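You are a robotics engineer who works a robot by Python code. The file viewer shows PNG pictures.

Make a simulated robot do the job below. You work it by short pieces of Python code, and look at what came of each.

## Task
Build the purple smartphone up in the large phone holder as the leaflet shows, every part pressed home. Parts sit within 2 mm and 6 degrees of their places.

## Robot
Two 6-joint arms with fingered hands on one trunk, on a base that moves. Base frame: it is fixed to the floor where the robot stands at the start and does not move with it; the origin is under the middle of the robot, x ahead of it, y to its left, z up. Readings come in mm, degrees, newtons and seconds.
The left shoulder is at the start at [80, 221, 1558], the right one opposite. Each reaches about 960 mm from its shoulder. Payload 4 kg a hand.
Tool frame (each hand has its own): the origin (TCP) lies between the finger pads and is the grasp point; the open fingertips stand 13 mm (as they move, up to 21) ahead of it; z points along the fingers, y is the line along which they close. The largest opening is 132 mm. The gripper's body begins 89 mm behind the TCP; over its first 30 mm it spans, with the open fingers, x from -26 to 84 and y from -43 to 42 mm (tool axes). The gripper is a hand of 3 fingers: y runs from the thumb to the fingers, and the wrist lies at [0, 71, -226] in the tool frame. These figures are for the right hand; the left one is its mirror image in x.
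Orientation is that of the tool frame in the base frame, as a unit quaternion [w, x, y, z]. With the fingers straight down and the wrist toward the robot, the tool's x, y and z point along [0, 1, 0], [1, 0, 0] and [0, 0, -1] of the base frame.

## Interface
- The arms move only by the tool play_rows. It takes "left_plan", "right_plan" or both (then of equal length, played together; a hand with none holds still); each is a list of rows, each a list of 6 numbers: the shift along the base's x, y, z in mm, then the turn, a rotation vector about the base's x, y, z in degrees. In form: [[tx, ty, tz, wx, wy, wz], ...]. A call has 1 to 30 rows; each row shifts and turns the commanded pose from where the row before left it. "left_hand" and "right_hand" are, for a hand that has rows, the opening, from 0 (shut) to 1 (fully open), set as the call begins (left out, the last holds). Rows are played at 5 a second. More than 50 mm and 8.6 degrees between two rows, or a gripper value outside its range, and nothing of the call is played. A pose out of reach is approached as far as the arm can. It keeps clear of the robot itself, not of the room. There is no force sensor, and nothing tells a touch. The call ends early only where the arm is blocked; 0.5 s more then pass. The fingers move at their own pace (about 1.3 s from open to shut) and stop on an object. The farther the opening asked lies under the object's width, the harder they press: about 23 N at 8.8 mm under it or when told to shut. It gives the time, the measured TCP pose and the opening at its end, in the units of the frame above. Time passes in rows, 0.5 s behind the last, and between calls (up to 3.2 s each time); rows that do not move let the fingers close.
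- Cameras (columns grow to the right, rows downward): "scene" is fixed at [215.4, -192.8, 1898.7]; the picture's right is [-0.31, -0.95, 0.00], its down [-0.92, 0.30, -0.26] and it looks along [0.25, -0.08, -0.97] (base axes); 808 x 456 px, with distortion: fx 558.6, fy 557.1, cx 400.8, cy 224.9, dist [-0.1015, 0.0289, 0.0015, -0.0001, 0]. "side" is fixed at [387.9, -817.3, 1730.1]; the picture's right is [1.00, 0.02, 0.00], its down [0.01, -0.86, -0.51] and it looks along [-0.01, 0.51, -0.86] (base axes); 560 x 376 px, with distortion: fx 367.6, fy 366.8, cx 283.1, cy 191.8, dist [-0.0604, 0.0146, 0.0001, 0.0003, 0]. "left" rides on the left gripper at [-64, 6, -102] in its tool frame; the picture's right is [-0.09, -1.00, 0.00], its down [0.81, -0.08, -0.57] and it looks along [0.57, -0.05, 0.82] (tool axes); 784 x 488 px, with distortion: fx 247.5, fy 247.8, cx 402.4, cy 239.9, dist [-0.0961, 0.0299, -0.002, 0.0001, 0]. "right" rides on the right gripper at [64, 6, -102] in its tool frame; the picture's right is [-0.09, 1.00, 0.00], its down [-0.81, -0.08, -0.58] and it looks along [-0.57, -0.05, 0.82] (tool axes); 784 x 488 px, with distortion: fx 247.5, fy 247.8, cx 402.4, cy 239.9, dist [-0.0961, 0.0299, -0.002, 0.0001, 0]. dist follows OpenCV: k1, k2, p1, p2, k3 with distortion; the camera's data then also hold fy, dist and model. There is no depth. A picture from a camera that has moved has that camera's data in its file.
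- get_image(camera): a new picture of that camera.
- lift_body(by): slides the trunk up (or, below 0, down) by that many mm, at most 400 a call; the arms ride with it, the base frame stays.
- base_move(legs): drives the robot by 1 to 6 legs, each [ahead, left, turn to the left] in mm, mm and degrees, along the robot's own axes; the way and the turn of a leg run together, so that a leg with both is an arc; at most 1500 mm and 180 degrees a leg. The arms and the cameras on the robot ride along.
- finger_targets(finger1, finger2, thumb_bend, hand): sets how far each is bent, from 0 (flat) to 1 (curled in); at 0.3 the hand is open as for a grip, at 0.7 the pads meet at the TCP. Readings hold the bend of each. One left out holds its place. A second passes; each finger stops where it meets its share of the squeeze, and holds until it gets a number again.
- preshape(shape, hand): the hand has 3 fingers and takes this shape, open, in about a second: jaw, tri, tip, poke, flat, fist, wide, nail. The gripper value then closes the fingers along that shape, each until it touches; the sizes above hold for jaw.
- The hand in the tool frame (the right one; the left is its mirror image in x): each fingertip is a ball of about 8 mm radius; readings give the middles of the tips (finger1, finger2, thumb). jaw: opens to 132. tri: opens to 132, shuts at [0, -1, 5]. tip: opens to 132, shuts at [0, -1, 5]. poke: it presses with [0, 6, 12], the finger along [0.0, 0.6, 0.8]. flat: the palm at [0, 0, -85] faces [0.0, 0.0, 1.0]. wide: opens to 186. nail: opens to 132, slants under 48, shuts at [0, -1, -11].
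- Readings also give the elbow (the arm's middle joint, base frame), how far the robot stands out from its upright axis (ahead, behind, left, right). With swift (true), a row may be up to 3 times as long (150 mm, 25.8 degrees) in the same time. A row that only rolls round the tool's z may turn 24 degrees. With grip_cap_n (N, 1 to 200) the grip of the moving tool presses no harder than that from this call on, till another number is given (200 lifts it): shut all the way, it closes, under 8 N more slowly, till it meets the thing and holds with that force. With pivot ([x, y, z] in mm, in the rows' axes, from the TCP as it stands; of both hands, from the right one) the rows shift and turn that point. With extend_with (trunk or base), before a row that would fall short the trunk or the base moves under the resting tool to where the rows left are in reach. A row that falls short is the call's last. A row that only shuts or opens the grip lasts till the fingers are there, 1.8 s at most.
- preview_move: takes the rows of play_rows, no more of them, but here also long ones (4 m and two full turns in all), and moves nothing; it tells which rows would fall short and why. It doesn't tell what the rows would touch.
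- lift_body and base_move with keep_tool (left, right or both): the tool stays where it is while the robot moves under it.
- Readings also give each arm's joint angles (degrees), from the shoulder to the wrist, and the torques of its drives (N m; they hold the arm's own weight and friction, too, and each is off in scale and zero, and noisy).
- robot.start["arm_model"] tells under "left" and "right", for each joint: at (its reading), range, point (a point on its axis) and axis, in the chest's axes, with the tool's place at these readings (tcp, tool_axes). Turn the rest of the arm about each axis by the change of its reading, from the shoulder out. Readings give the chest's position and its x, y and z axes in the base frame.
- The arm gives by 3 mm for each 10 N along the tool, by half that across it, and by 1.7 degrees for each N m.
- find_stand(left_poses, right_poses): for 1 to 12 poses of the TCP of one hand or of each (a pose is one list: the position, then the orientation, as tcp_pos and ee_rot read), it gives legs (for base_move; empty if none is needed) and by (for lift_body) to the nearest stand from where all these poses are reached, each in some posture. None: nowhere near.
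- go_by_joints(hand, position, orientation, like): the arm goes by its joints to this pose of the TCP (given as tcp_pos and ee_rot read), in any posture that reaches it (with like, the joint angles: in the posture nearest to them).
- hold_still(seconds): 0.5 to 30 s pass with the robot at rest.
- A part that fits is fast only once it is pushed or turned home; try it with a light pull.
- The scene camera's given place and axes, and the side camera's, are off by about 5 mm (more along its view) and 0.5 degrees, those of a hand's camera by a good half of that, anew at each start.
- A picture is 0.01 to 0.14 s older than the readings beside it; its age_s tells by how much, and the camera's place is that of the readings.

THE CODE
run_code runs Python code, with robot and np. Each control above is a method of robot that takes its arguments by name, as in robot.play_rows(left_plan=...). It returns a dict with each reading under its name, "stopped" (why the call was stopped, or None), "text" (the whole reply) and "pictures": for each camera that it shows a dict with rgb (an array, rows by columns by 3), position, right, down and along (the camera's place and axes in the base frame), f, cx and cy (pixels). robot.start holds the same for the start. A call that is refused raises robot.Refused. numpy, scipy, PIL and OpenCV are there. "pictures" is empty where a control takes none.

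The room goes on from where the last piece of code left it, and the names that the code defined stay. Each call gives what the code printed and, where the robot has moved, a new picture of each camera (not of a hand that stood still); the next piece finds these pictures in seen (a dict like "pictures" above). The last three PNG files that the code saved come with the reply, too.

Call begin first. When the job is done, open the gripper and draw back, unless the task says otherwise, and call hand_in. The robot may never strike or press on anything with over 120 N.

Request:
begin()

```text
The code runs in /workdir/runs/start0.
time: 0.0
left_tcp_pos: [604.9, -68.1, 1049.6]
left_ee_rot: [-0.002, 0.707, 0.708, 0.0]
left_finger_gap: 132.0
left_shape: jaw
left_bend: [0.3, 0.3, 0.3]
left_fingertips: [[-12.0, 73.6, 4.8], [13.0, 74.0, 4.8], [-0.1, -74.7, 3.6]]
left_joint angles: [-25.9, 55.1, 0.0, 24.6, 18.1, -115.6, 28.4]
left_joint torques: [0.0, 24.84, 0.38, 6.97, 0.04, -0.29, -0.13]
left_elbow: [375.4, 75.8, 1376.9]
right_tcp_pos: [214.2, -624.1, 940.8]
right_ee_rot: [-0.001, 0.707, 0.707, 0.0]
right_finger_gap: 131.7
right_shape: jaw
right_bend: [0.3, 0.3, 0.3]
right_fingertips: [[12.0, 74.3, 4.2], [-12.7, 74.0, 5.2], [0.0, -74.1, 4.4]]
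right_joint angles: [63.2, 10.7, 0.0, 80.9, -37.1, -108.1, -69.8]
right_joint torques: [1.18, 12.3, -0.28, 6.67, -0.53, -0.33, 0.03]
right_elbow: [127.8, -318.5, 1198.8]
trunk travel left (down, up): [-811.0, 29.0]
robot x, y, heading: [0.0, 0.5, -0.3]
stands out: [742.0, 290.0, 314.0, 675.0]
chest position: [4.2, -1.8, 1559.1]
chest axes: [[1.0, 0.0, -0.0025], [0.0, 1.0, 0.0018], [0.0025, -0.0018, 1.0]]
at 0 s; pictures: scene, right, left, side
```

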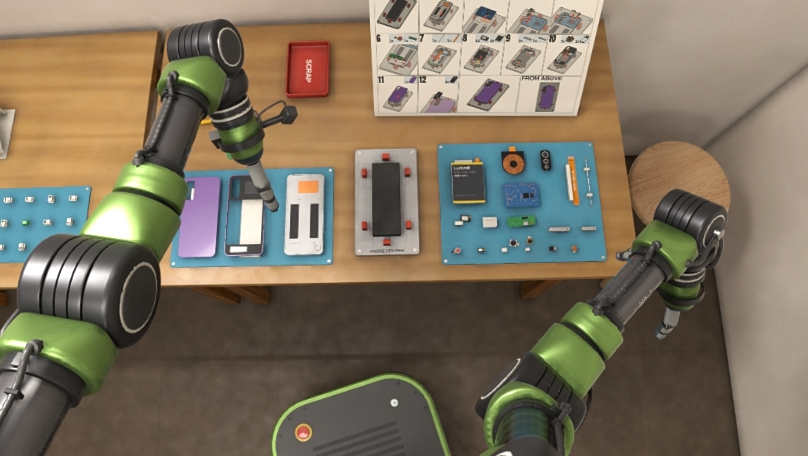

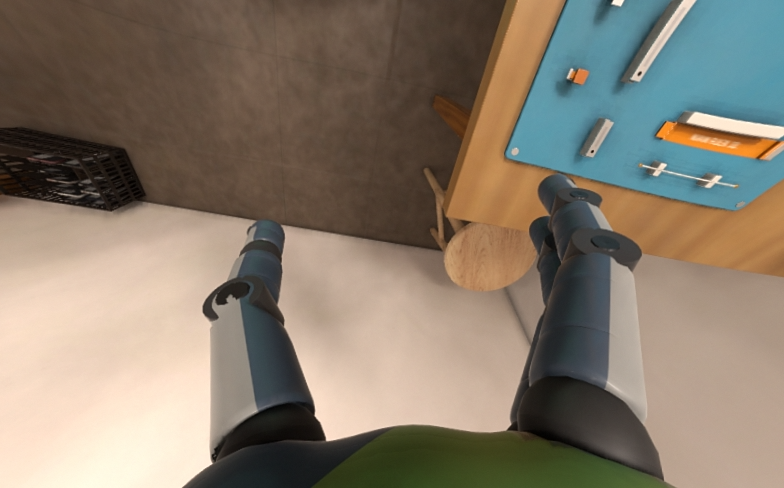

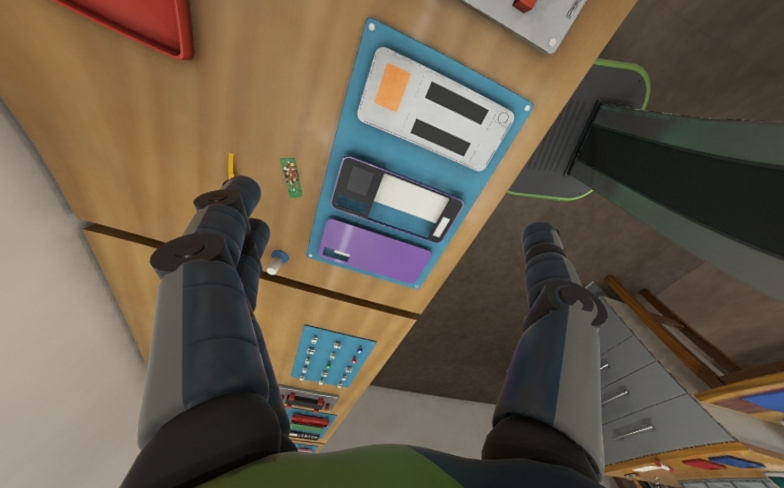

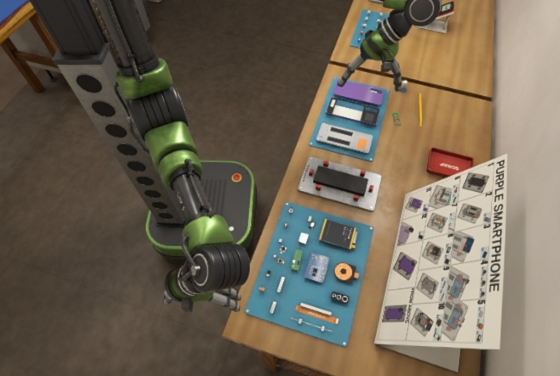

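```python
import numpy as np, cv2
from PIL import Image
print(robot.start.keys())
P=robot.start['pictures']
for k,v in P.items():
    print(k,{a:(b if a!='rgb' else b.shape) for a,b in v.items()})
def crop(p,x0,y0,x1,y1,s,name):
    im=Image.fromarray(p['rgb'][y0:y1,x0:x1]).resize((int((x1-x0)*s),int((y1-y0)*s)),Image.LANCZOS)
    im.save(name)
crop(P['scene'],360,0,620,130,5,'a.png')
crop(P['scene'],340,130,620,280,5,'b.png')
crop(P['side'],360,140,520,376,5,'c.png')
print(robot.start['arm_model'])
import time
```

```text
dict_keys(['stopped', 'text', 'time', 'left_tcp_pos', 'left_ee_rot', 'left_finger_gap', 'left_shape', 'left_bend', 'left_fingertips', 'left_joint angles', 'left_joint torques', 'left_elbow', 'right_tcp_pos', 'right_ee_rot', 'right_finger_gap', 'right_shape', 'right_bend', 'right_fingertips', 'right_joint angles', 'right_joint torques', 'right_elbow', 'trunk travel left (down, up)', 'robot x, y, heading', 'stands out', 'chest position', 'chest axes', 'pictures', 'arm_model'])
scene {'position': array([ 215.4, -192.8, 1898.7]), 'right': array([-0.3106, -0.9505,  0.    ]), 'down': array([-0.9174,  0.2998, -0.2616]), 'along': array([ 0.2486, -0.0812, -0.9652]), 'f': 558.6, 'cx': 400.8, 'cy': 224.9, 'fy': 557.1, 'dist': array([-1.015e-01,  2.890e-02,  1.500e-03, -1.000e-04,  0.000e+00]), 'model': 'radial', 'age_s': 0.058, 'rgb': (456, 808, 3)}
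right {'position': array([ 220.8, -558.8, 1042.4]), 'right': array([ 0.9956, -0.0936, -0.0019]), 'down': array([-0.0755, -0.8153,  0.574 ]), 'along': array([-0.0552, -0.5714, -0.8189]), 'f': 247.5, 'cx': 402.4, 'cy': 239.9, 'fy': 247.8, 'dist': array([-0.0961,  0.0299, -0.002 ,  0.0001,  0.    ]), 'model': 'radial', 'age_s': 0.048, 'rgb': (488, 784, 3)}
left {'position': array([ 611.4, -133.7, 1151.2]), 'right': array([-0.9959, -0.0908,  0.0014]), 'down': array([-0.0733,  0.8131,  0.5775]), 'along': array([-0.0535,  0.575 , -0.8164]), 'f': 247.5, 'cx': 402.4, 'cy': 239.9, 'fy': 247.8, 'dist': array([-0.0961,  0.0299, -0.002 ,  0.0001,  0.    ]), 'model': 'radial', 'age_s': 0.032, 'rgb': (488, 784, 3)}
side {'position': array([ 387.9, -817.3, 1730.1]), 'right': array([0.9999, 0.0167, 0.    ]), 'down': array([ 0.0144, -0.8589, -0.512 ]), 'along': array([-0.0086,  0.5119, -0.859 ]), 'f': 367.6, 'cx': 283.1, 'cy': 191.8, 'fy': 366.8, 'dist': array([-0.0604,  0.0146,  0.0001,  0.0003,  0.    ]), 'model': 'radial', 'age_s': 0.052, 'rgb': (376, 560, 3)}
{'left': {'at': [-25.85, 55.13, 0.0, 24.64, 18.11, -115.65, 28.41], 'range': [[-107.0, 107.0], [-66.0, 124.0], [0.0, 0.0], [2.0, 147.0], [-164.0, 164.0], [-115.0, 115.0], [-172.0, 172.0]], 'point': [[75.8, 223.8, 103.5], [76.1, 223.6, -0.1], [159.3, 183.2, -64.1], [373.0, 79.6, -182.3], [464.0, 35.5, -238.8], [670.0, -64.4, -279.4], [625.2, -64.5, -333.2]], 'axis': [[-0.0025, 0.0018, 1.0], [-0.436, -0.8999, 0.0005], [0.0, 0.0, 0.0], [-0.436, -0.8999, 0.0005], [-0.8861, 0.4294, 0.1746], [-0.3655, -0.8789, 0.3065], [0.6405, 0.0014, 0.768]], 'slides': [False, False, False, False, False, False, False], 'tcp': [600.0, -64.8, -505.2], 'tool_axes': [[0.0002, 1.0, -0.002], [1.0, -0.0002, 0.003], [0.003, -0.002, -1.0]]}, 'right': {'at':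 [63.22, 10.75, 0.0, 80.87, -37.07, -108.07, -69.83], 'range': [[-107.0, 107.0], [-66.0, 124.0], [0.0, 0.0], [2.0, 147.0], [-164.0, 164.0], [-115.0, 115.0], [-172.0, 172.0]], 'point': [[75.8, -217.9, 104.3], [76.1, -218.1, 0.7], [85.8, -237.0, -109.8], [125.3, -314.4, -360.3], [175.2, -413.1, -394.9], [279.9, -620.7, -387.7], [235.1, -620.8, -441.5]], 'axis': [[0.0025, -0.0018, -1.0], [-0.8927, -0.4506, -0.0014], [0.0, 0.0, 0.0], [-0.8927, -0.4506, -0.0014], [0.4503, -0.8923, 0.031], [-0.7215, -0.3432, 0.6014], [-0.6397, -0.0019, -0.7686]], 'slides': [False, False, False, False, False, False, False], 'tcp': [210.1, -621.2, -613.5], 'tool_axes': [[0.0001, 1.0, -0.0026], [1.0, -0.0001, 0.004], [0.004, -0.0026, -1.0]]}}
at 0 s; pictures: a.png, b.png, c.png
```

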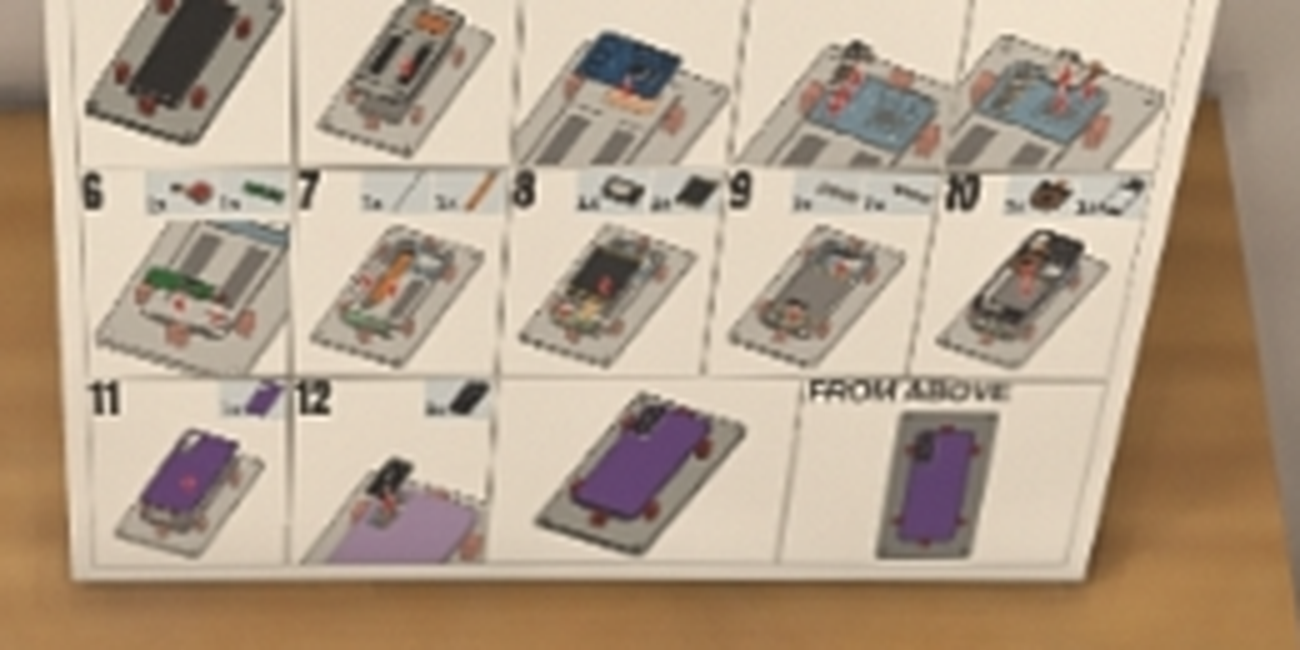

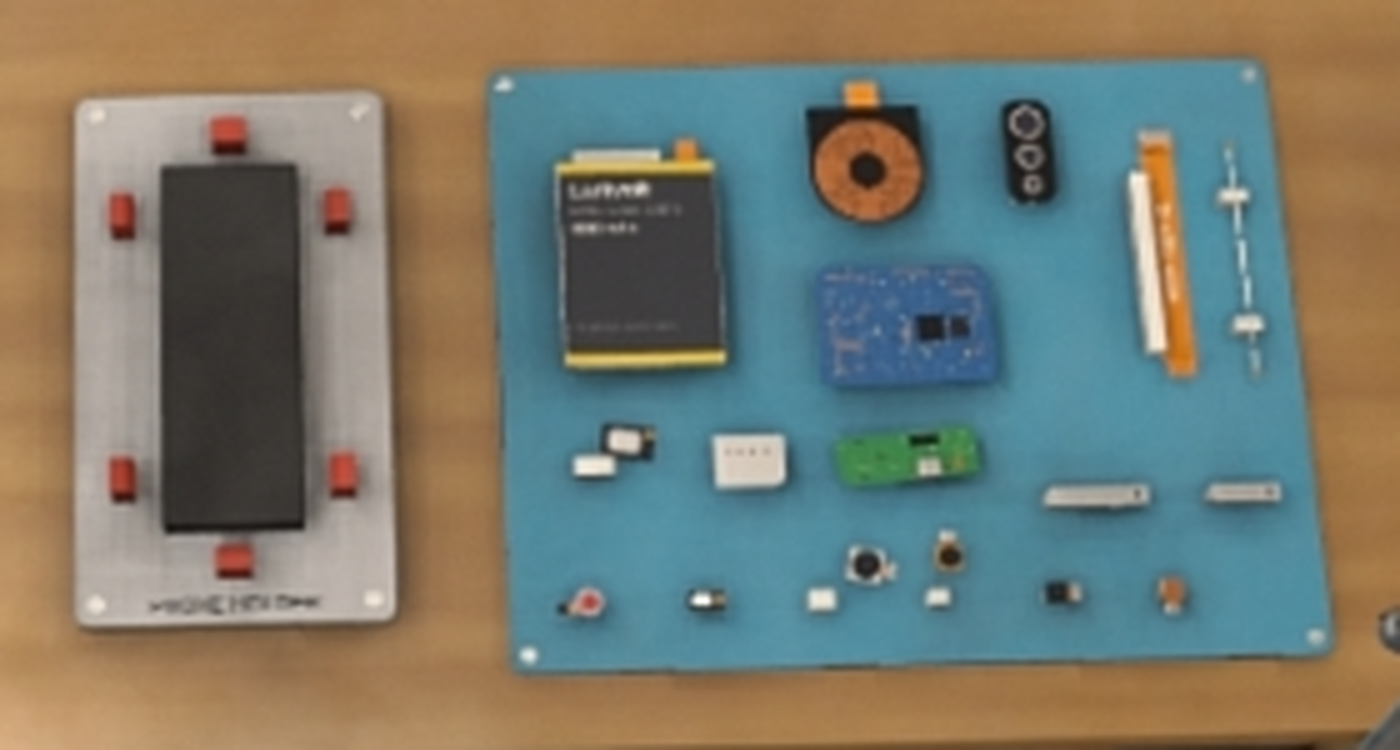

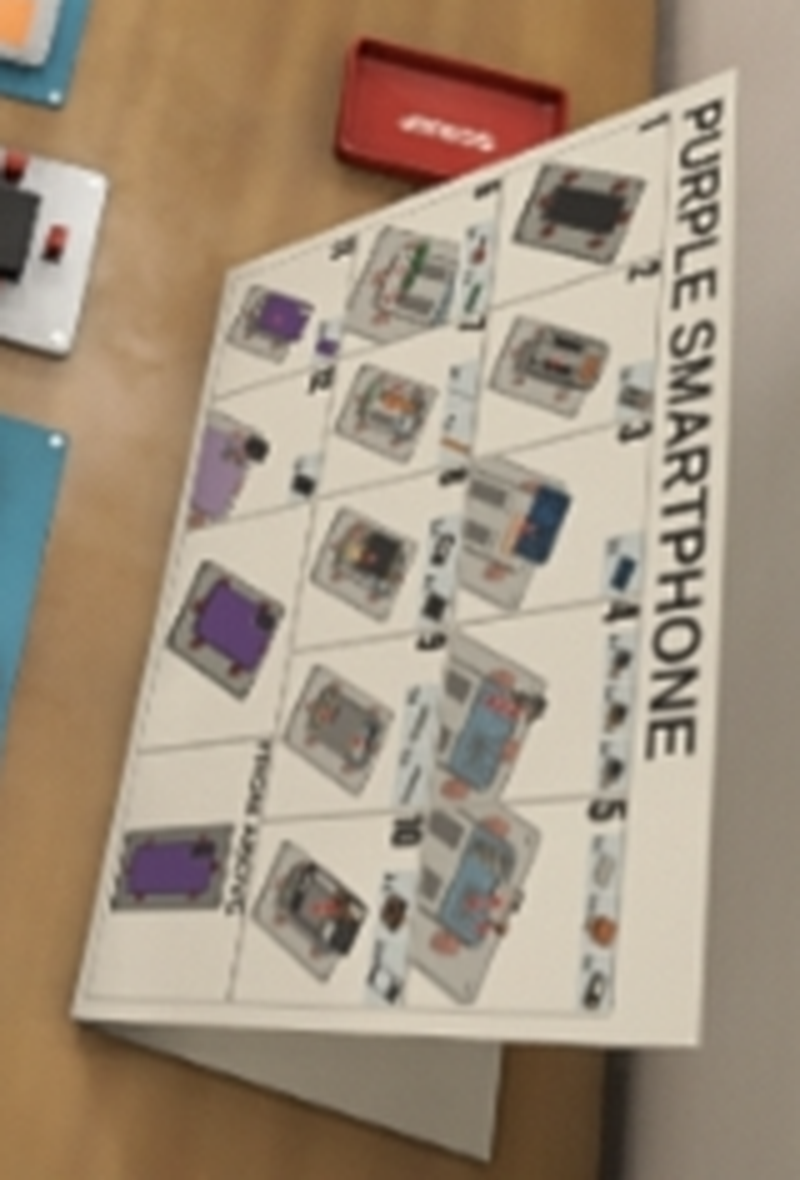

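```python
lib = r'''
import numpy as np, cv2, pickle, os, time
from PIL import Image, ImageDraw
from scipy.spatial.transform import Rotation as Rot
def KD(p):
    return np.array([[p['f'],0,p['cx']],[0,p['fy'],p['cy']],[0,0,1.]]), np.array(p['dist'],float)
def RC(p):
    R=np.array([p['right'],p['down'],p['along']],float)
    U,S,Vt=np.linalg.svd(R); return U@Vt
def rays(p,uv):
    uv=np.atleast_2d(np.array(uv,float)); K,D=KD(p)
    n=cv2.undistortPointsIter(uv.reshape(-1,1,2),K,D,None,None,(cv2.TERM_CRITERIA_COUNT|cv2.TERM_CRITERIA_EPS,100,1e-9)).reshape(-1,2)
    d=np.c_[n,np.ones(len(n))]@RC(p)
    return d/np.linalg.norm(d,axis=1)[:,None]
def proj(p,X):
    X=np.array(X,float); sh=X.shape[:-1]; X=X.reshape(-1,3)
    c=(X-p['position'])@RC(p).T
    z=np.maximum(c[:,2],1e-3)
    x=c[:,0]/z; y=c[:,1]/z; r2=x*x+y*y; k1,k2,p1,p2,k3=p['dist']
    f=1+k1*r2+k2*r2*r2+k3*r2**3
    xd=x*f+2*p1*x*y+p2*(r2+2*x*x); yd=y*f+p1*(r2+2*y*y)+2*p2*x*y
    return np.c_[p['f']*xd+p['cx'],p['fy']*yd+p['cy']].reshape(sh+(2,))
def onz(p,uv,z):
    d=rays(p,uv); t=(z-p['position'][2])/d[:,2]
    r=p['position']+d*t[:,None]
    return r[0] if np.ndim(uv)==1 else r
def tri(obs):
    A=np.zeros((3,3)); b=np.zeros(3)
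    for p,uv in obs:
        d=rays(p,uv)[0]; M=np.eye(3)-np.outer(d,d); A+=M; b+=M@p['position']
    X=np.linalg.solve(A,b)
    return X,[np.round(proj(p,X)-uv,1) for p,uv in obs]
def crop(p,x0,y0,x1,y1,s,name=None):
    im=Image.fromarray(p['rgb'][y0:y1,x0:x1]).resize((int((x1-x0)*s),int((y1-y0)*s)),Image.LANCZOS)
    if name: im.save(name)
    return im
def q2R(q): return Rot.from_quat([q[1],q[2],q[3],q[0]]).as_matrix()
def R2q(R):
    q=Rot.from_matrix(R).as_quat(); return [q[3],q[0],q[1],q[2]]
'''
open('lib.py','w').write(lib); exec(lib)
np.set_printoptions(precision=2,suppress=True,linewidth=150)
S=P['scene'];Sd=P['side'];L=P['left'];Rr=P['right']
# right mat's dots
print(tri([(S,(440.8+0,146.8)),(Sd,(371.2,228.2))]))
print(tri([(S,(445.6,261)),(Sd,(287.5,206.5))]))
print(tri([(S,(603.2,257.3)),(Sd,(248.5,314)),(Rr,(515,152))]))
print(tri([(S,(589.8,145)),(Sd,(343,343)),(Rr,(741,205))]))
print(tri([(S,(330,171)),(Sd,(370.8,159)),(L,(371,27))]))
print(tri([(S,(329,261)),(Sd,(311,146)),(L,(527,107))]))
print('leaflet')
print(tri([(S,(374,116)),(Sd,(405.5,194))]))
print(tri([(S,(577.5,116)),(Sd,(374.5,344))]))
```

```text
(array([ 611.17, -406.78,  862.61]), [array([0.2, 0.3]), array([ 0.3, -0.1])])
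(array([ 391.23, -339.98,  850.9 ]), [array([-0.2, -0.3]), array([-0.2,  0.1])])
(array([ 302.84, -626.38,  850.91]), [array([-3.7,  0.6]), array([-0.4, -0.6]), array([-1. , 10.6])])
(array([ 522.48, -690.88,  853.95]), [array([-3.8,  2.9]), array([1. , 0.7]), array([0.7, 8.6])])
(array([ 640.71, -173.62,  843.71]), [array([-3.8,  0.2]), array([1. , 0.8]), array([ 4.7, -6.2])])
(array([ 462.68, -120.36,  836.72]), [array([-3.3,  1.3]), array([0.3, 0.1]), array([ 2.3, -6.1])])
leaflet
(array([ 718.46, -300.06,  860.49]), [array([0.2, 0.5]), array([ 0.4, -0.1])])
(array([ 587.09, -693.65,  872.91]), [array([0. , 0.1]), array([ 0.1, -0. ])])
at 0 s; pictures: none, as the robot has not moved
```

```python
def blob(p,uv,r=4):
    g=p['rgb'].astype(float)[:,:,0]
    u,v=int(round(uv[0])),int(round(uv[1]))
    w=g[v-r:v+r+1,u-r:u+r+1]; 
    w=np.clip(w-(np.median(w)+w.max())/2,0,None)
    yy,xx=np.mgrid[v-r:v+r+1,u-r:u+r+1]
    return np.array([(w*xx).sum()/w.sum(),(w*yy).sum()/w.sum()])
pts={'R_nr':[(S,(603,257)),(Sd,(248.5,314)),(Rr,(515,152))],
'R_fr':[(S,(589.8,145)),(Sd,(343,343)),(Rr,(741,205))],
'L_fr':[(S,(330,171)),(Sd,(370.8,159)),(L,(371,27))],
'L_nr':[(S,(329,261)),(Sd,(311,146)),(L,(527,107))]}
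for k,o in pts.items():
    o=[(p,blob(p,uv,3)) for p,uv in o]
    print(k,[x[1] for x in o])
    print('  ',tri([o[0],o[1]]));print('  ',tri([o[0],o[2]]));print('  ',tri([o[1],o[2]]))
crop(Sd,230,70,400,360,4,'a.png')
crop(S,160,130,430,280,5,'b.png')
```

```text
R_nr [array([602.71, 256.7 ]), array([246.08, 314.23]), array([514.46, 151.1 ])]
   (array([ 300.7 , -629.99,  860.08]), [array([0.5, 0.7]), array([ 0.7, -0.2])])
   (array([ 299.53, -620.3 ,  864.29]), [array([-3. ,  2.3]), array([3.1, 9.4])])
   (array([ 301.1 , -623.08,  843.62]), [array([ 1.6, -1.6]), array([-5.3,  4.8])])
R_fr [array([590.3 , 143.89]), array([343.89, 342.94]), array([740.47, 204.38])]
   (array([ 520.07, -692.26,  876.58]), [array([0.3, 0.5]), array([ 0.5, -0.1])])
   (array([ 530.  , -696.12,  847.1 ]), [array([-4.5,  1.4]), array([-3.6, 10. ])])
   (array([ 524.39, -686.66,  846.68]), [array([ 0.3, -0.7]), array([-3. ,  1.4])])
L_fr [array([329.76, 169.63]), array([372.76, 160.53]), array([371.47,  26.4 ])]
   (array([ 640.45, -181.29,  850.  ]), [array([-0.2, -0.5]), array([-0.4,  0.1])])
   (array([ 649.35, -176.48,  819.38]), [array([-1.9,  1.6]), array([-1.8, -5.8])])
   (array([ 645.76, -169.97,  835.02]), [array([-0.1, -0. ]), array([-0.2, -0.1])])
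L_nr [array([328.41, 260.48]), array([310.92, 148.09]), array([526.89, 107.67])]
   (array([ 462.91, -126.77,  835.99]), [array([0.4, 0.8]), array([ 0.5, -0.2])])
   (array([ 464.14, -119.89,  838.68]), [array([-3.3,  1. ]), array([ 1.8, -6.3])])
   (array([ 459.82, -114.32,  823.  ]), [array([-0.8, -0.8]), array([-1.9, -2.3])])
at 0 s; pictures: a.png, b.png
```

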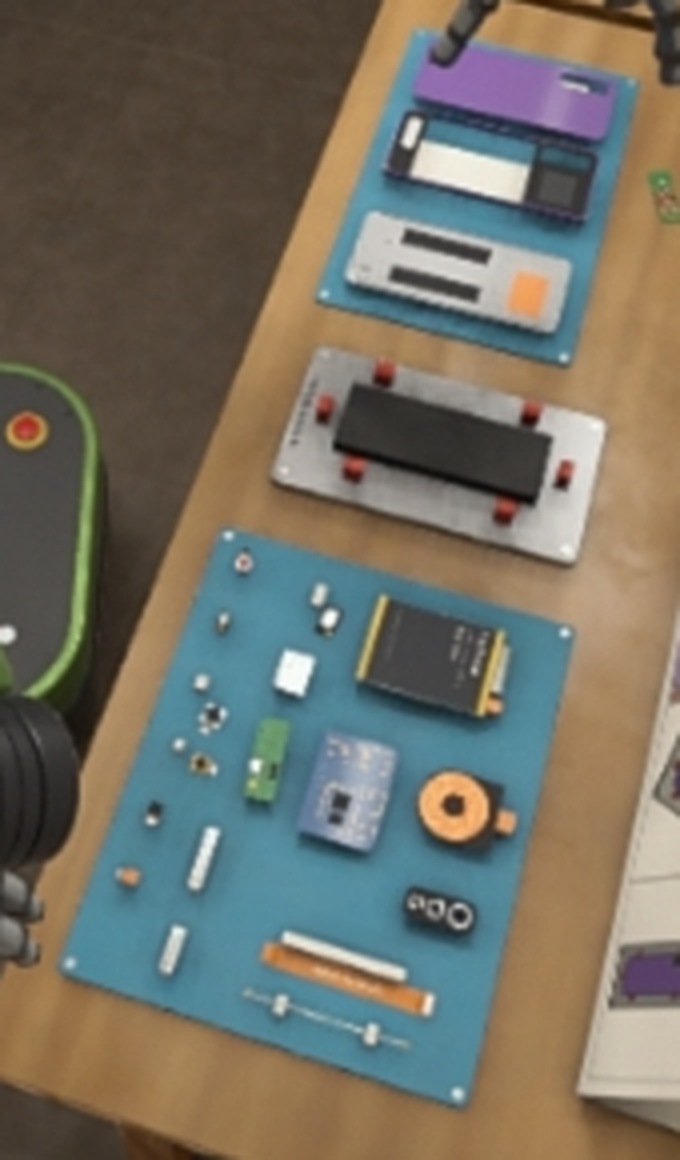

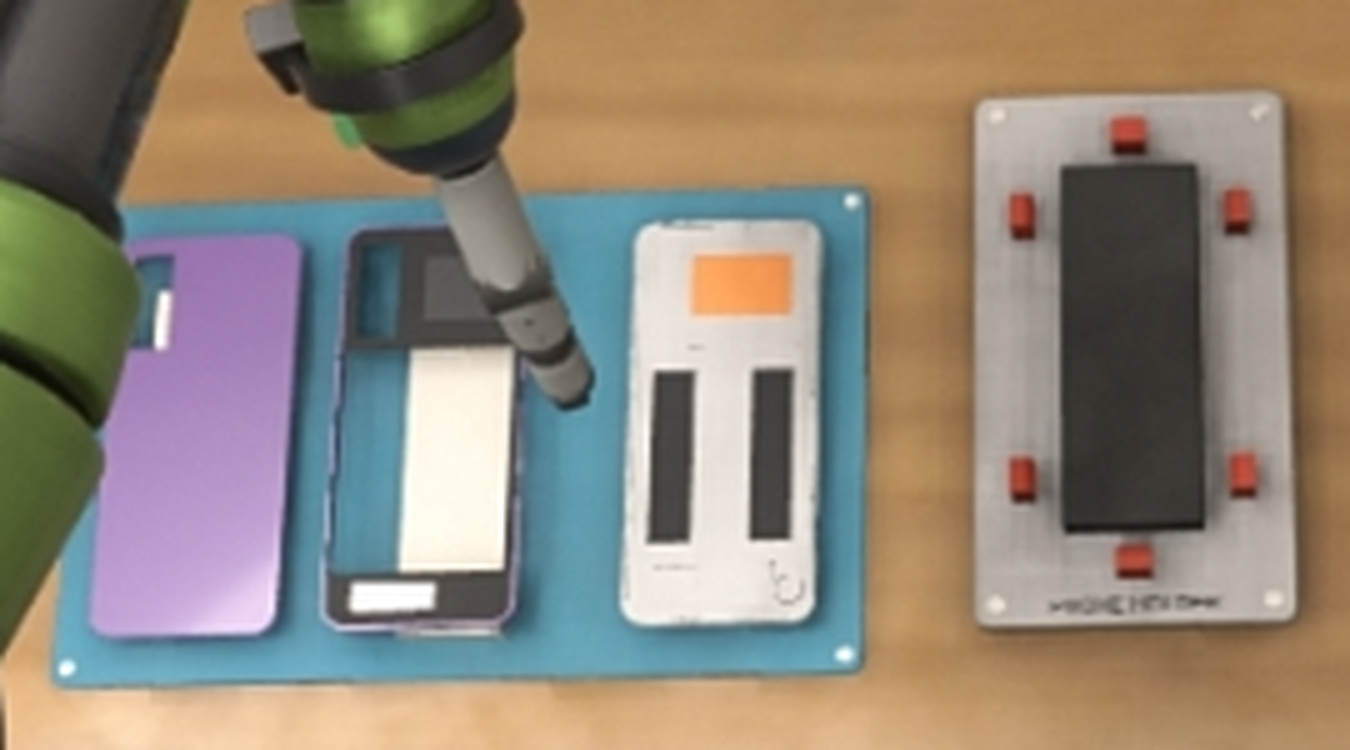

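```python
lib2 = r'''
from scipy.optimize import least_squares
AM=robot.start['arm_model']
def fk(hand,q):
    m=AM[hand]; R=np.eye(3); t=np.zeros(3); pts=[]
    for i in range(7):
        a=np.array(m['axis'][i],float); p=np.array(m['point'][i],float)
        pts.append(R@p+t)
        if i==2: continue
        Ri=Rot.from_rotvec(a/np.linalg.norm(a)*np.radians(q[i]-m['at'][i])).as_matrix()
        t=R@(p-Ri@p)+t; R=R@Ri
    return R@np.array(m['tcp'])+t, R@np.array(m['tool_axes']).T, pts
def ik(hand,pos,R,chest,head=0,q0=None):
    m=AM[hand]; idx=[0,1,3,4,5,6]
    H=Rot.from_euler('z',head,degrees=True).as_matrix()
    pc=H.T@(np.array(pos)-chest); Rc=H.T@R
    lo=np.array([m['range'][i][0] for i in idx]); hi=np.array([m['range'][i][1] for i in idx])
    def f(x):
        q=np.zeros(7); q[idx]=x; p,Rq,_=fk(hand,q)
        return np.r_[p-pc,Rot.from_matrix(Rq@Rc.T).as_rotvec()*300]
    x0=np.array(q0 if q0 is not None else m['at'])[idx]
    s=least_squares(f,np.clip(x0,lo-59,hi+59),bounds=(lo-60,hi+60))
    q=np.zeros(7); q[idx]=s.x
    return q,np.linalg.norm(s.fun),min((s.x-lo).min(),(hi-s.x).min())
def Rdown(yaw):
    # yaw: direction of tool y in base frame, degrees
    a=np.radians(yaw); y=np.array([np.cos(a),np.sin(a),0]); z=np.array([0,0,-1.]); return np.array([np.cross(y,z),y,z]).T
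'''
open('lib2.py','w').write(lib2); exec(lib2)
for nm,uv in dict(holder=(386.5,200),mid=(305,214),frame=(245,216),back=(199,217),bat=(468,181),coax=(588,181),vib=(457,250),fc=(574,248)).items():
    print(nm,onz(S,uv,850))
a=onz(S,(445.6,261),845);b=onz(S,(602.7,256.7),845);print(np.degrees(np.arctan2(*(b-a)[1::-1])))
for cz in (1559,1400,1300):
  for hand,pos in (('right',[520,-295,870]),('right',[400,-620,860]),('right',[590,-20,860]),('left',[520,-295,870]),('left',[590,-20,860])):
    out=[]
    q0=None
    for ys in ([-18,12,42,72,102,132,162],[-18,-48,-78,-108,-138,-168,-198]):
      q0=None
      for yaw in ys:
        q,e,mg=ik(hand,pos,Rdown(yaw),np.array([4,-2,cz]),0,q0); q0=q
        out.append((yaw,int(mg) if e<1 else None))
    print(cz,hand,pos,sorted(set(out),key=lambda t:t[0]))
```

```text
holder [ 542.73 -270.11  850.  ]
mid [ 565.08 -109.36  850.  ]
frame [598.28   4.86 850.  ]
back [625.23  93.36 850.  ]
bat [ 530.36 -436.56  850.  ]
coax [ 455.96 -667.8   850.  ]
vib [ 404.3  -368.25  850.  ]
fc [ 336.9  -586.41  850.  ]
-106.62930544352525
1559 right [520, -295, 870] [(-198, -22), (-168, 28), (-138, 51), (-108, 33), (-78, 18), (-48, 8), (-18, 4), (12, 5), (42, 11), (72, 24), (102, 41), (132, 50), (162, 6)]
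1559 right [400, -620, 860] [(-198, -38), (-168, -29), (-138, -14), (-108, None), (-78, None), (-48, None), (-18, None), (12, None), (42, -18), (72, -32), (102, -39), (132, -42), (162, None)]
1559 right [590, -20, 860] [(-198, -25), (-168, -31), (-138, -30), (-108, -21), (-78, 1), (-48, None), (-18, None), (12, None), (42, None), (72, None), (102, None), (132, -10), (162, -25)]
1559 left [520, -295, 870] [(-198, None), (-168, None), (-138, None), (-108, None), (-78, None), (-48, None), (-18, None), (12, None), (42, None), (72, None), (102, None), (132, None), (162, None)]
1559 left [590, -20, 860] [(-198, -26), (-168, -20), (-138, 1), (-108, None), (-78, None), (-48, None), (-18, None), (12, None), (42, None), (72, None), (102, -12), (132, -24), (162, -26)]
1400 right [520, -295, 870] [(-198, -18), (-168, 17), (-138, 29), (-108, 12), (-78, -4), (-48, -18), (-18, -25), (12, -23), (42, -12), (72, 2), (102, 20), (132, 35), (162, 2)]
1400 right [400, -620, 860] [(-198, 31), (-168, 27), (-138, 10), (-108, -4), (-78, -14), (-48, -17), (-18, -12), (12, -1), (42, 14), (72, 31), (102, 23), (132, -12), (162, -47)]
1400 right [590, -20, 860] [(-198, -54), (-168, -19), (-138, 17), (-108, 36), (-78, 20), (-48, 5), (-18, -5), (12, -10), (42, -9), (72, -2), (102, 10), (132, 26), (162, 38)]
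1400 left [520, -295, 870] [(-198, -23), (-168, -3), (-138, None), (-108, None), (-78, None), (-48, None), (-18, None), (12, None), (42, None), (72, -7), (102, -24), (132, -28), (162, -51)]
1400 left [590, -20, 860] [(-198, 1), (-168, 36), (-138, 29), (-108, 13), (-78, 0), (-48, -5), (-18, -6), (12, -3), (42, 6), (72, 20), (102, 36), (132, 20), (162, -17)]
1300 right [520, -295, 870] [(-198, -16), (-168, 12), (-138, 16), (-108, 0), (-78, -15), (-48, -31), (-18, -40), (12, -37), (42, -24), (72, -8), (102, 7), (132, 21), (162, 0)]
1300 right [400, -620, 860] [(-198, 24), (-168, 15), (-138, 0), (-108, -16), (-78, -28), (-48, -33), (-18, -26), (12, -12), (42, 3), (72, 18), (102, 18), (132, -11), (162, -40)]
1300 right [590, -20, 860] [(-198, -47), (-168, -17), (-138, 12), (-108, 24), (-78, 9), (-48, -6), (-18, -20), (12, -27), (42, -25), (72, -15), (102, -1), (132, 14), (162, 28)]
1300 left [520, -295, 870] [(-198, -40), (-168, -29), (-138, -5), (-108, None), (-78, None), (-48, None), (-18, None), (12, None), (42, -9), (72, -30), (102, -41), (132, -44), (162, None)]
1300 left [590, -20, 860] [(-198, 0), (-168, 29), (-138, 17), (-108, 1), (-78, -12), (-48, -22), (-18, -25), (12, -18), (42, -6), (72, 9), (102, 24), (132, 15), (162, -15)]
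at 0 s; pictures: none, as the robot has not moved
```

```python
lib3 = r'''
ST={'last':robot.start}
LOG=[]
def upd(r):
    ST['last']={**ST['last'],**{k:v for k,v in r.items() if k!='pictures'}}
    if r.get('stopped'): print('STOPPED:',r['stopped'])
    return r
def pose(hand='right'):
    r=ST['last']; return np.array(r[hand+'_tcp_pos'],float), q2R(r[hand+'_ee_rot'])
def mkrows(p0,R0,p1,R1,step=40,astep=7.5,n=None):
    d=np.array(p1,float)-p0; w=np.degrees(Rot.from_matrix(R1@R0.T).as_rotvec())
    if n is None: n=max(1,int(np.ceil(max(np.linalg.norm(d)/step,np.linalg.norm(w)/astep))))
    return [list(map(float,np.r_[d,w]/n))]*n
def play(rows,hand='right',g=None,**kw):
    r=None
    for i in range(0,len(rows),30):
        a={hand+'_plan':rows[i:i+30]}
        if g is not None: a[hand+'_hand']=float(g)
        r=upd(robot.play_rows(**a,**kw))
        if r.get('stopped'): break
    return r
def move(p1,R1=None,hand='right',step=40,astep=7.5,g=None,tail=0,**kw):
    p0,R0=pose(hand)
    if R1 is None: R1=R0
    rows=mkrows(p0,R0,p1,R1,step,astep)+[[0]*6]*tail
    return play(rows,hand,g,**kw)
def snap(cam='right'):
    r=upd(robot.get_image(camera=cam)); p=dict(r['pictures'][cam])
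    if cam in('left','right'):
        p['tcp'],p['Rt']=pose(cam); p['tips']=np.array(ST['last'][cam+'_fingertips']); p['q']=ST['last'][cam+'_joint angles']
    p['cam']=cam; p['id']=len(LOG); LOG.append(p); return p
def status(hand='right'):
    r=ST['last']; print(hand,'pos',r[hand+'_tcp_pos'],'q',r[hand+'_ee_rot'],'gap',r[hand+'_finger_gap'],'J',r[hand+'_joint angles'])
'''
open('lib3.py','w').write(lib3); exec(lib3)
TH=-17.5
def setB(th,o):
    global TH,U,V,O,BM
    TH=th; V=np.array([np.cos(np.radians(th)),np.sin(np.radians(th)),0]); U=np.array([V[1],-V[0],0]); O=np.array([o[0],o[1],0.]); BM=np.array([U,V,[0,0,1]]).T
setB(-17.5,(543,-270))
def B(u,v,z): return O+U*u+V*v+np.array([0,0,z])
def toB(X): return (np.array(X)-O)@BM
for uv,z in (((374,116),845),((577.5,116),845)): print(toB(onz(S,uv,z)),toB(onz(Sd,[(405.5,194),(374.5,344)],z)))
for uv in ((507,153.5),(500,349)):
    print([toB(onz(Sd,uv,z)) for z in (1050,1100,1150)])
print(toB(pose()[0]),toB(pose('left')[0]),toB([0,0,0]))
r=move(pose()[0]+[0,0,130]); status(); print(r['text'])
```

```text
[-25.3  185.16 845.  ] [[-33.88 178.22 845.  ]
 [385.11 174.23 845.  ]]
[400.66 183.4  845.  ] [[-33.88 178.22 845.  ]
 [385.11 174.23 845.  ]]
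[array([ -82.14,  354.13, 1050.  ]), array([ -34.3 ,  329.32, 1100.  ]), array([  13.54,  304.51, 1150.  ])]
[array([ 369.01,  351.47, 1050.  ]), array([ 383.69,  326.86, 1100.  ]), array([ 398.36,  302.24, 1150.  ])]
[ 436.58 -207.1   940.8 ] [-211.17   -1.68 1049.6 ] [ -94.22 -599.06    0.  ]
right pos [214.4, -624.9, 998.9] q [-0.001, 0.707, 0.707, 0.0] gap 131.7 J [63.3, 10.7, 0.0, 90.5, -39.5, -115.6, -76.3]
time: 1.9
left_tcp_pos: [604.7, -68.0, 1049.8]
left_ee_rot: [-0.002, 0.707, 0.708, -0.001]
left_finger_gap: 132.0
left_shape: jaw
left_bend: [0.3, 0.3, 0.3]
left_fingertips: [[-12.0, 73.6, 4.8], [13.0, 74.0, 4.8], [-0.1, -74.7, 3.6]]
left_joint angles: [-25.9, 55.2, 0.0, 24.4, 18.1, -115.6, 28.4]
left_joint torques: [-0.04, 25.31, -0.38, 7.11, 0.06, -0.26, -0.21]
left_elbow: [376.1, 78.2, 1374.6]
right_tcp_pos: [214.4, -624.9, 998.9]
right_ee_rot: [-0.001, 0.707, 0.707, 0.0]
right_finger_gap: 131.7
right_shape: jaw
right_bend: [0.3, 0.3, 0.3]
right_fingertips: [[12.0, 74.3, 4.2], [-12.7, 74.0, 5.2], [0.0, -74.1, 4.4]]
right_joint angles: [63.3, 10.7, 0.0, 90.5, -39.5, -115.6, -76.3]
right_joint torques: [1.61, 11.93, -0.19, 6.92, -0.53, -0.21, 0.01]
right_elbow: [127.3, -315.0, 1200.0]
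right hand out of reach, approached as far as the arm can: row 2 (row 2: joint 5 at its end (1 is at the shoulder); short by 9.0 mm and 0.0 degrees)
right joints allow a turn about the tool's z of: [0.0, -100.0]
trunk travel left (down, up): [-811.0, 29.0]
robot x, y, heading: [0.0, 0.5, -0.3]
stands out: [742.0, 290.0, 314.0, 674.0]
chest position: [4.2, -1.9, 1559.1]
chest axes: [[1.0, 0.0, -0.0025], [0.0, 1.0, 0.0018], [0.0025, -0.0018, 1.0]]
at 2 s; pictures: scene, right, side
```

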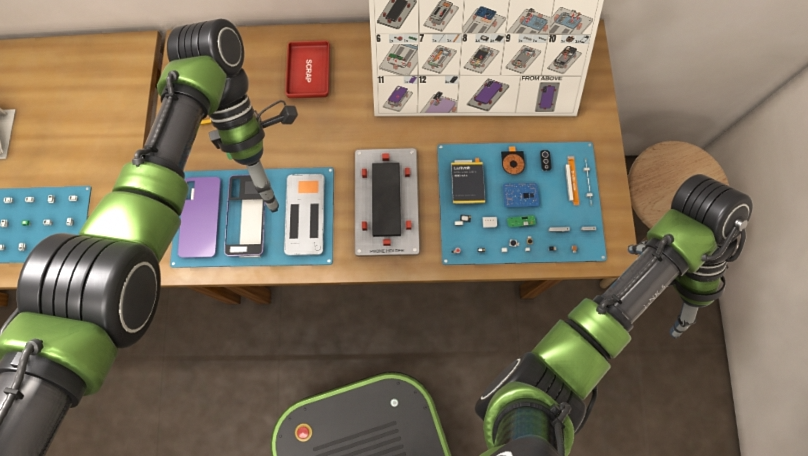

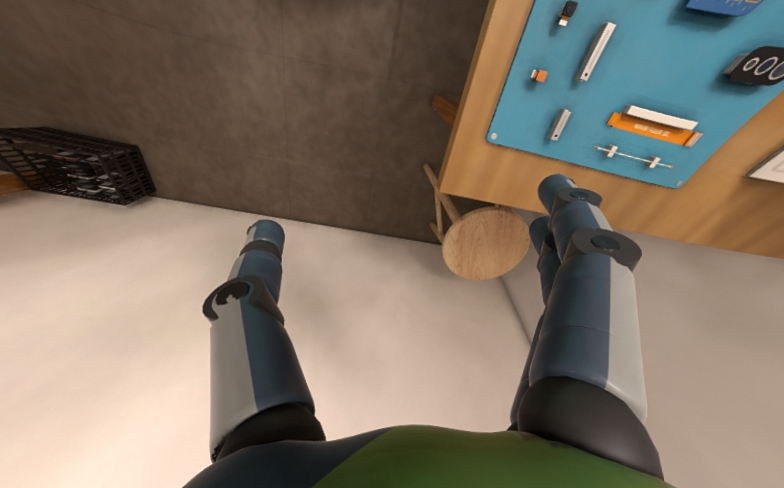

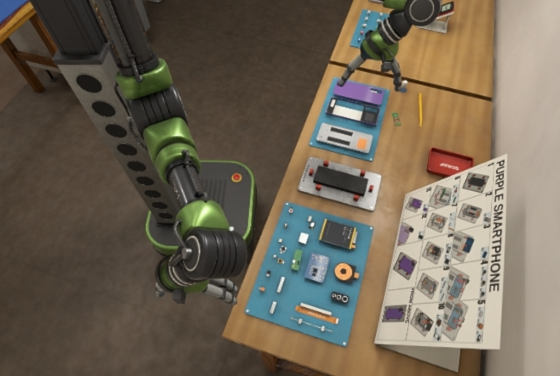

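```python
lib4=r'''
def Rt(psi,tilt=0,roll=0):
    # psi: tool y relative to bench V (ccw); tilt: about tool y (+ = fingers swing toward -x, camera looks up more); roll about tool x
    return Rdown(TH+psi)@Rot.from_euler('y',-tilt,degrees=True).as_matrix()@Rot.from_euler('x',roll,degrees=True).as_matrix()
def chest():
    r=ST['last']; return np.array(r['chest position'],float), np.degrees(np.arctan2(r['chest axes'][0][1],r['chest axes'][0][0]))
def check(way,hand='right',verbose=True,ch=None,start=None):
    p0,R0=pose(hand); q=ST['last'][hand+'_joint angles']; c,h=chest() if ch is None else ch
    if start is not None: p0,R0,q=start
    res=[]
    for p1,R1 in way:
        rows=mkrows(p0,R0,p1,R1,60,15); p,R=p0.copy(),R0.copy(); mg=999; em=0; dq=0
        for w in rows:
            p=p+w[:3]; R=Rot.from_rotvec(np.radians(w[3:])).as_matrix()@R
            qn,e,m=ik(hand,p,R,c,h,q); dq=max(dq,np.abs(qn-q).max()); q=qn; mg=min(mg,m); em=max(em,e)
        H=Rot.from_euler('z',h,degrees=True).as_matrix()
        pts=[toB(H@x+c) for x in fk(hand,q)[2]]
        if verbose: print(np.round(toB(p1)),'margin %.0f err %.1f dq %.0f'%(mg,em,dq),np.round(q),'wrist',np.round(pts[5]),'elbow',np.round(pts[3]))
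        res.append((mg,em)); p0,R0=np.array(p1,float),R1
    return res
'''
open('lib4.py','w').write(lib4); exec(lib4)
check([(B(350,-150,960),Rt(40)),(B(250,-100,980),Rt(90)),(B(180,0,1000),Rt(90,25)),(B(180,150,1030),Rt(90,25)),(B(0,150,1030),Rt(90,25)),(B(350,150,1030),Rt(90,25)),(B(350,130,930),Rt(90,25)),(B(0,130,930),Rt(90,25))])
```

```text
[ 350. -150.  960.] margin 4 err 0.0 dq 8 [  48.    5.    0.   90.  -39. -107.  -79.] wrist [ 305.  -96. 1186.] elbow [ 129. -392. 1190.]
[ 250. -100.  980.] margin 12 err 0.0 dq 7 [  31.   -2.    0.  102.  -39.  -89. -107.] wrist [ 179. -100. 1206.] elbow [  97. -433. 1184.]
[ 180.    0. 1000.] margin 29 err 0.0 dq 9 [ 20.  -3.   0. 103. -40. -77. -82.] wrist [ 109.  -95. 1204.] elbow [  93. -438. 1183.]
[ 180.  150. 1030.] margin 38 err 0.0 dq 10 [ 19.  20.   0.  78. -41. -76. -81.] wrist [ 109.   55. 1234.] elbow [  97. -289. 1222.]
[  -0.  150. 1030.] margin 27 err 0.0 dq 7 [ -0.  25.   0.  71. -45. -88. -65.] wrist [ -71.   55. 1234.] elbow [  34. -273. 1236.]
[ 350.  150. 1030.] margin 31 err 0.0 dq 7 [ 38.  26.   0.  69. -34. -63. -94.] wrist [ 279.   55. 1234.] elbow [ 161. -268. 1241.]
[350. 130. 930.] margin 51 err 0.0 dq 9 [ 38.  26.   0.  53. -40. -49. -83.] wrist [ 279.   35. 1134.] elbow [ 162. -271. 1239.]
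[  0. 130. 930.] margin 38 err 0.0 dq 7 [ -1.  24.   0.  56. -47. -77. -52.] wrist [ -71.   35. 1134.] elbow [  33. -278. 1233.]
at 2 s; pictures: none, as the robot has not moved
```

```python
move(B(350,-150,960),Rt(40)); move(B(250,-100,980),Rt(90)); a0=snap(); move(B(180,0,1000),Rt(90,25)); move(B(180,120,1010),Rt(90,25)); status()
p=snap()
Image.fromarray(p['rgb'][::-1,::-1]).resize((1568,976),Image.LANCZOS).save('a.png')
```

```text
right pos [603.5, -478.0, 1008.8] q [0.213, 0.147, 0.965, -0.033] gap 131.7 J [19.5, 15.1, 0.0, 82.9, -40.7, -75.7, -80.4]
at 8 s; pictures: scene, right, side, a.png
```

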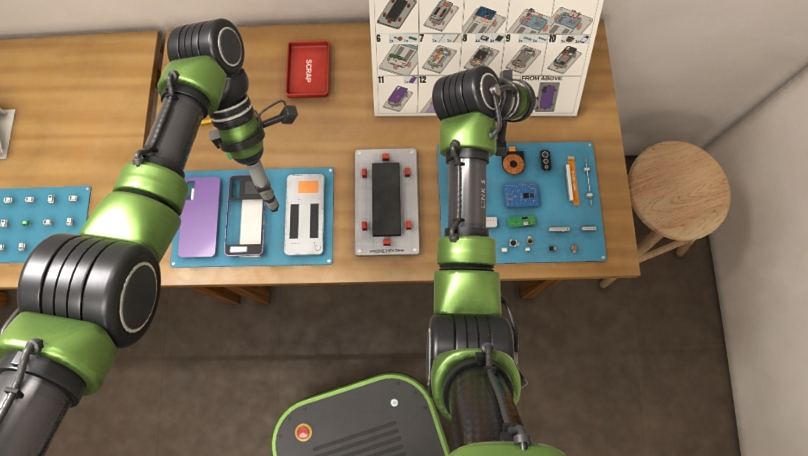

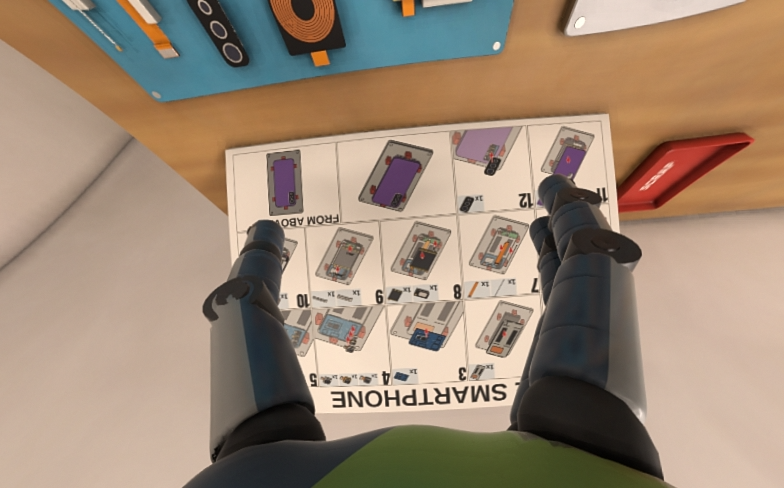

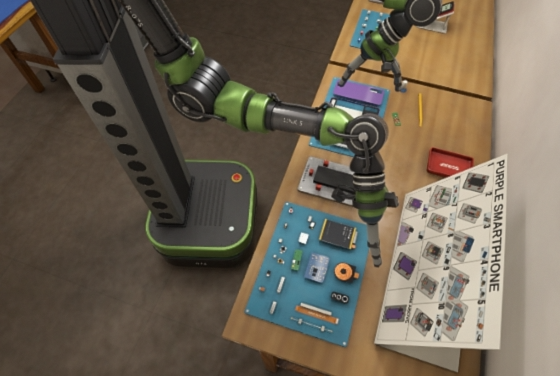

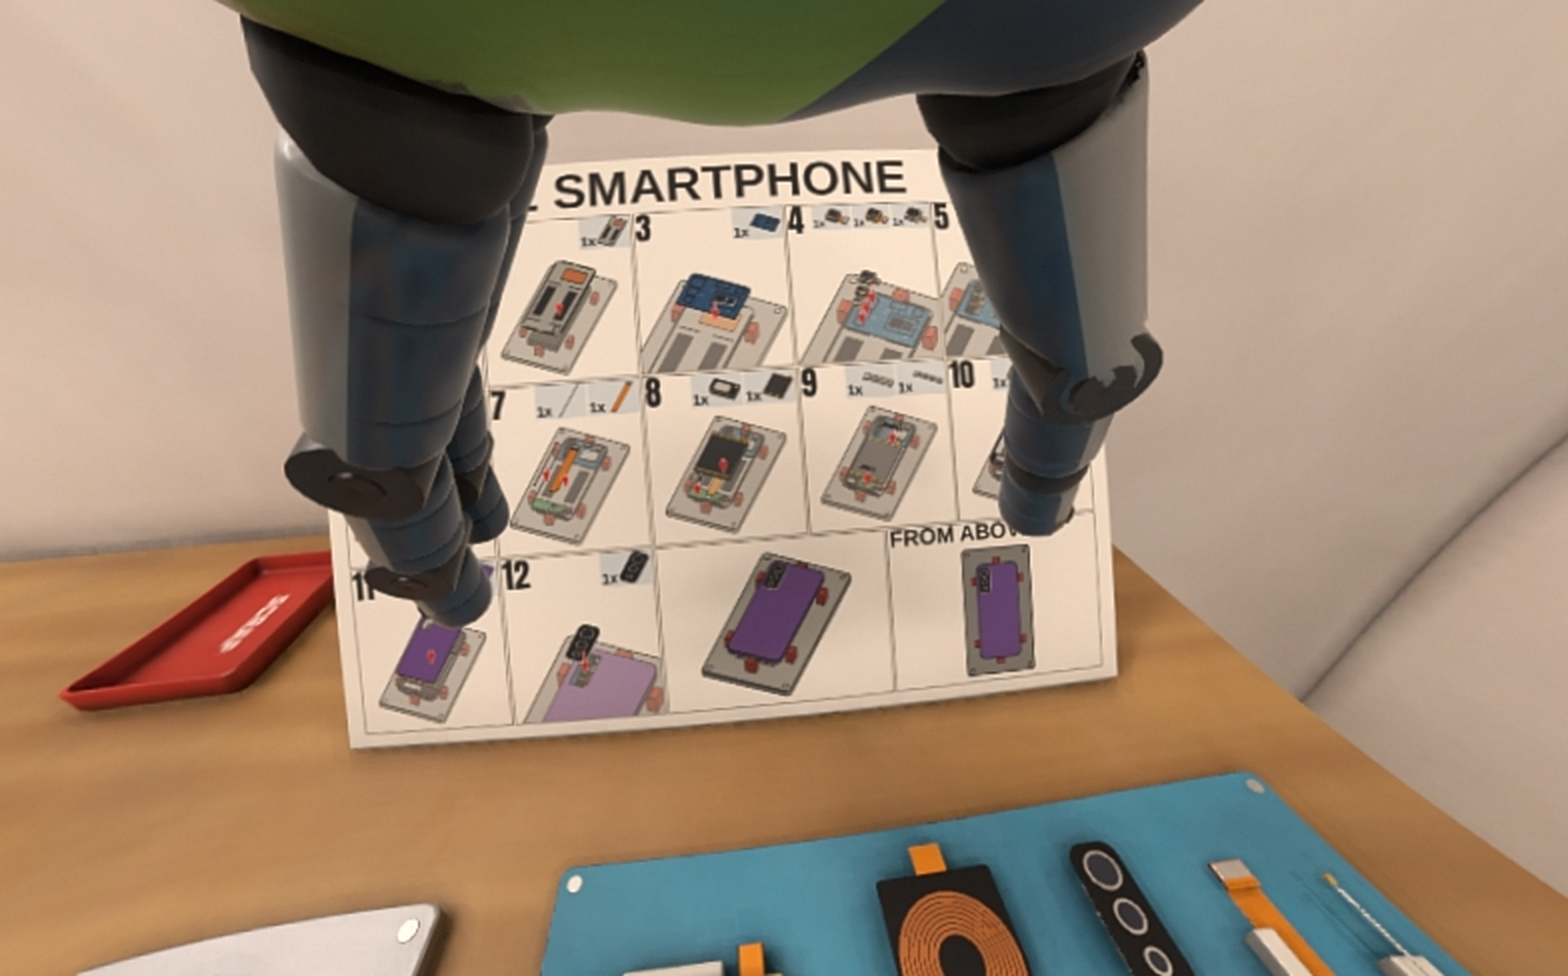

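```python
print(toB(pose('left')[0]))
check([(B(-480,-100,1000),Rt(40))],'left')
way=[(B(180,0,980),Rt(90)),(B(300,-40,950),Rt(90)),(B(300,-40,920),Rt(120)),(B(200,-40,920),Rt(90)),(B(120,-40,920),Rt(60)),(B(0,-40,940),Rt(90)),(B(0,40,920),Rt(90)),(B(0,0,930),Rt(135)),(B(0,0,930),Rt(170)),(B(0,0,930),Rt(90,-20)),(B(0,0,930),Rt(45)),(B(0,0,910),Rt(0)),(B(0,0,930),Rt(-45)),(B(0,0,930),Rt(-90)),(B(0,0,930),Rt(-135)),(B(150,0,930),Rt(-135)),(B(200,0,930),Rt(-90)),(B(300,0,930),Rt(-90)),(B(300,0,930),Rt(-45)),(B(300,0,920),Rt(0))]
check(way)
```

```text
[-211.1    -1.55 1049.6 ]
[-480. -100. 1000.] margin -13 err 0.0 dq 16 [   2.   33.    0.   57.   16. -127.   26.] wrist [-525.  -46. 1226.] elbow [-409. -368. 1263.]
[180.   0. 980.] margin 21 err 0.0 dq 6 [ 20.  11.   0.  86. -40. -94. -97.] wrist [ 109.    0. 1206.] elbow [  96. -344. 1199.]
[300. -40. 950.] margin 25 err 0.0 dq 6 [  36.    9.    0.   85.  -38.  -81. -106.] wrist [ 229.  -40. 1176.] elbow [ 121. -366. 1194.]
[300. -40. 920.] margin 39 err 0.0 dq 15 [  39.    4.    0.   85.  -28.  -59. -133.] wrist [ 239.  -75. 1146.] elbow [ 115. -394. 1188.]
[200. -40. 920.] margin 29 err 0.0 dq 22 [ 23.   6.   0.  83. -40. -86. -93.] wrist [ 129.  -40. 1146.] elbow [  98. -380. 1190.]
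[120. -40. 920.] margin 6 err 0.0 dq 16 [  13.   11.    0.   76.  -34. -109.  -61.] wrist [  59.   -5. 1146.] elbow [  83. -344. 1199.]
[  0. -40. 940.] margin 7 err 0.0 dq 6 [  -4.   10.    0.   81.  -38. -105.  -74.] wrist [ -71.  -40. 1166.] elbow [  54. -359. 1196.]
[ -0.  40. 920.] margin 15 err 0.0 dq 13 [ -1.  24.   0.  58. -38. -95. -71.] wrist [ -71.   40. 1146.] elbow [  33. -276. 1232.]
[  0.   0. 930.] margin 26 err 0.0 dq 13 [  -2.    7.    0.   83.  -37.  -74. -110.] wrist [ -50.  -50. 1156.] elbow [  63. -373. 1192.]
[  0.   0. 930.] margin 23 err 0.0 dq 15 [   2.    3.    0.   88.  -19.  -56. -149.] wrist [ -12.  -70. 1156.] elbow [  77. -401. 1186.]
[  0.   0. 930.] margin 11 err 0.0 dq 15 [   1.   33.    0.   43.  -34. -104.  -80.] wrist [ -71.   77. 1142.] elbow [  23. -231. 1264.]
[  0.   0. 930.] margin -3 err 0.0 dq 13 [   2.   24.    0.   59.  -21. -118.  -33.] wrist [ -50.   50. 1156.] elbow [  41. -273. 1233.]
[  0.   0. 910.] margin -4 err 0.0 dq 15 [   8.   27.    0.   50.    7. -117.   11.] wrist [   0.   71. 1136.] elbow [  56. -251. 1244.]
[  0.   0. 930.] margin -2 err 0.0 dq 11 [  13.   21.    0.   64.   32. -110.   54.] wrist [  50.   50. 1156.] elbow [  78. -287. 1222.]
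[  0.   0. 930.] margin 11 err 0.0 dq 13 [ 15.  12.   0.  77.  40. -88.  91.] wrist [  71.   -0. 1156.] elbow [  86. -341. 1200.]
[  0.   0. 930.] margin 34 err 0.0 dq 12 [ 12.   4.   0.  87.  28. -61. 134.] wrist [  50.  -50. 1156.] elbow [  85. -391. 1187.]
[150.   0. 930.] margin 43 err 0.0 dq 7 [ 33.   6.   0.  85.  36. -72. 114.] wrist [ 200.  -50. 1156.] elbow [ 111. -381. 1190.]
[200.  -0. 930.] margin 14 err 0.0 dq 12 [  39.   18.    0.   69.   38. -101.   71.] wrist [ 271.   -0. 1156.] elbow [ 146. -316. 1213.]
[300.  -0. 930.] margin 12 err 0.0 dq 8 [  49.   26.    0.   56.   34. -103.   60.] wrist [ 371.   -0. 1156.] elbow [ 196. -284. 1240.]
[300.  -0. 930.] margin 0 err 0.0 dq 14 [  45.   34.    0.   42.   13. -115.   19.] wrist [ 350.   50. 1156.] elbow [ 202. -239. 1271.]
[300.  -0. 920.] margin 0 err 0.0 dq 11 [  39.   35.    0.   39.  -15. -112.  -23.] wrist [ 300.   71. 1146.] elbow [ 182. -226. 1274.]
at 8 s; pictures: none, as the robot has not moved
```

```python
res=check([(B(-230,0,1030),Rt(-30)),(B(-450,-60,1020),Rt(-80))],'left')
r=robot.preview_move(left_plan=mkrows(*pose('left'),B(-230,0,1030),Rt(-30)) ); print(r['text'])
```

```text
[-230.   -0. 1030.] margin 3 err 7.7 dq 13 [ -29.   60.    0.   12.  -12. -109.  -18.] wrist [-196.   54. 1259.] elbow [-260. -253. 1401.]
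[-450.  -60. 1020.] margin -49 err 0.0 dq 27 [-12.  82.   0. -47. -53. -53. -46.] wrist [-380.  -48. 1246.] elbow [-365. -213. 1547.]
left hand would fall short: row 2, 3, 5 (row 2: the arm is stretched; short by 3.0 mm and 3.0 degrees; no clear posture reaches the last pose from here; it does with the base 0.0 mm ahead and -450.0 to the left; it does with the tool turned by [-1.0, -30.0, 0.0] degrees about the base axes; with extend_with the robot looks for a place from which the rows are in reach)
left fingertips at the last pose, as now bent (base frame): [[651.0, -112.0, 1027.0], [669.0, -96.0, 1027.0], [559.0, 6.0, 1027.0]]
at 8 s; pictures: scene, side
```

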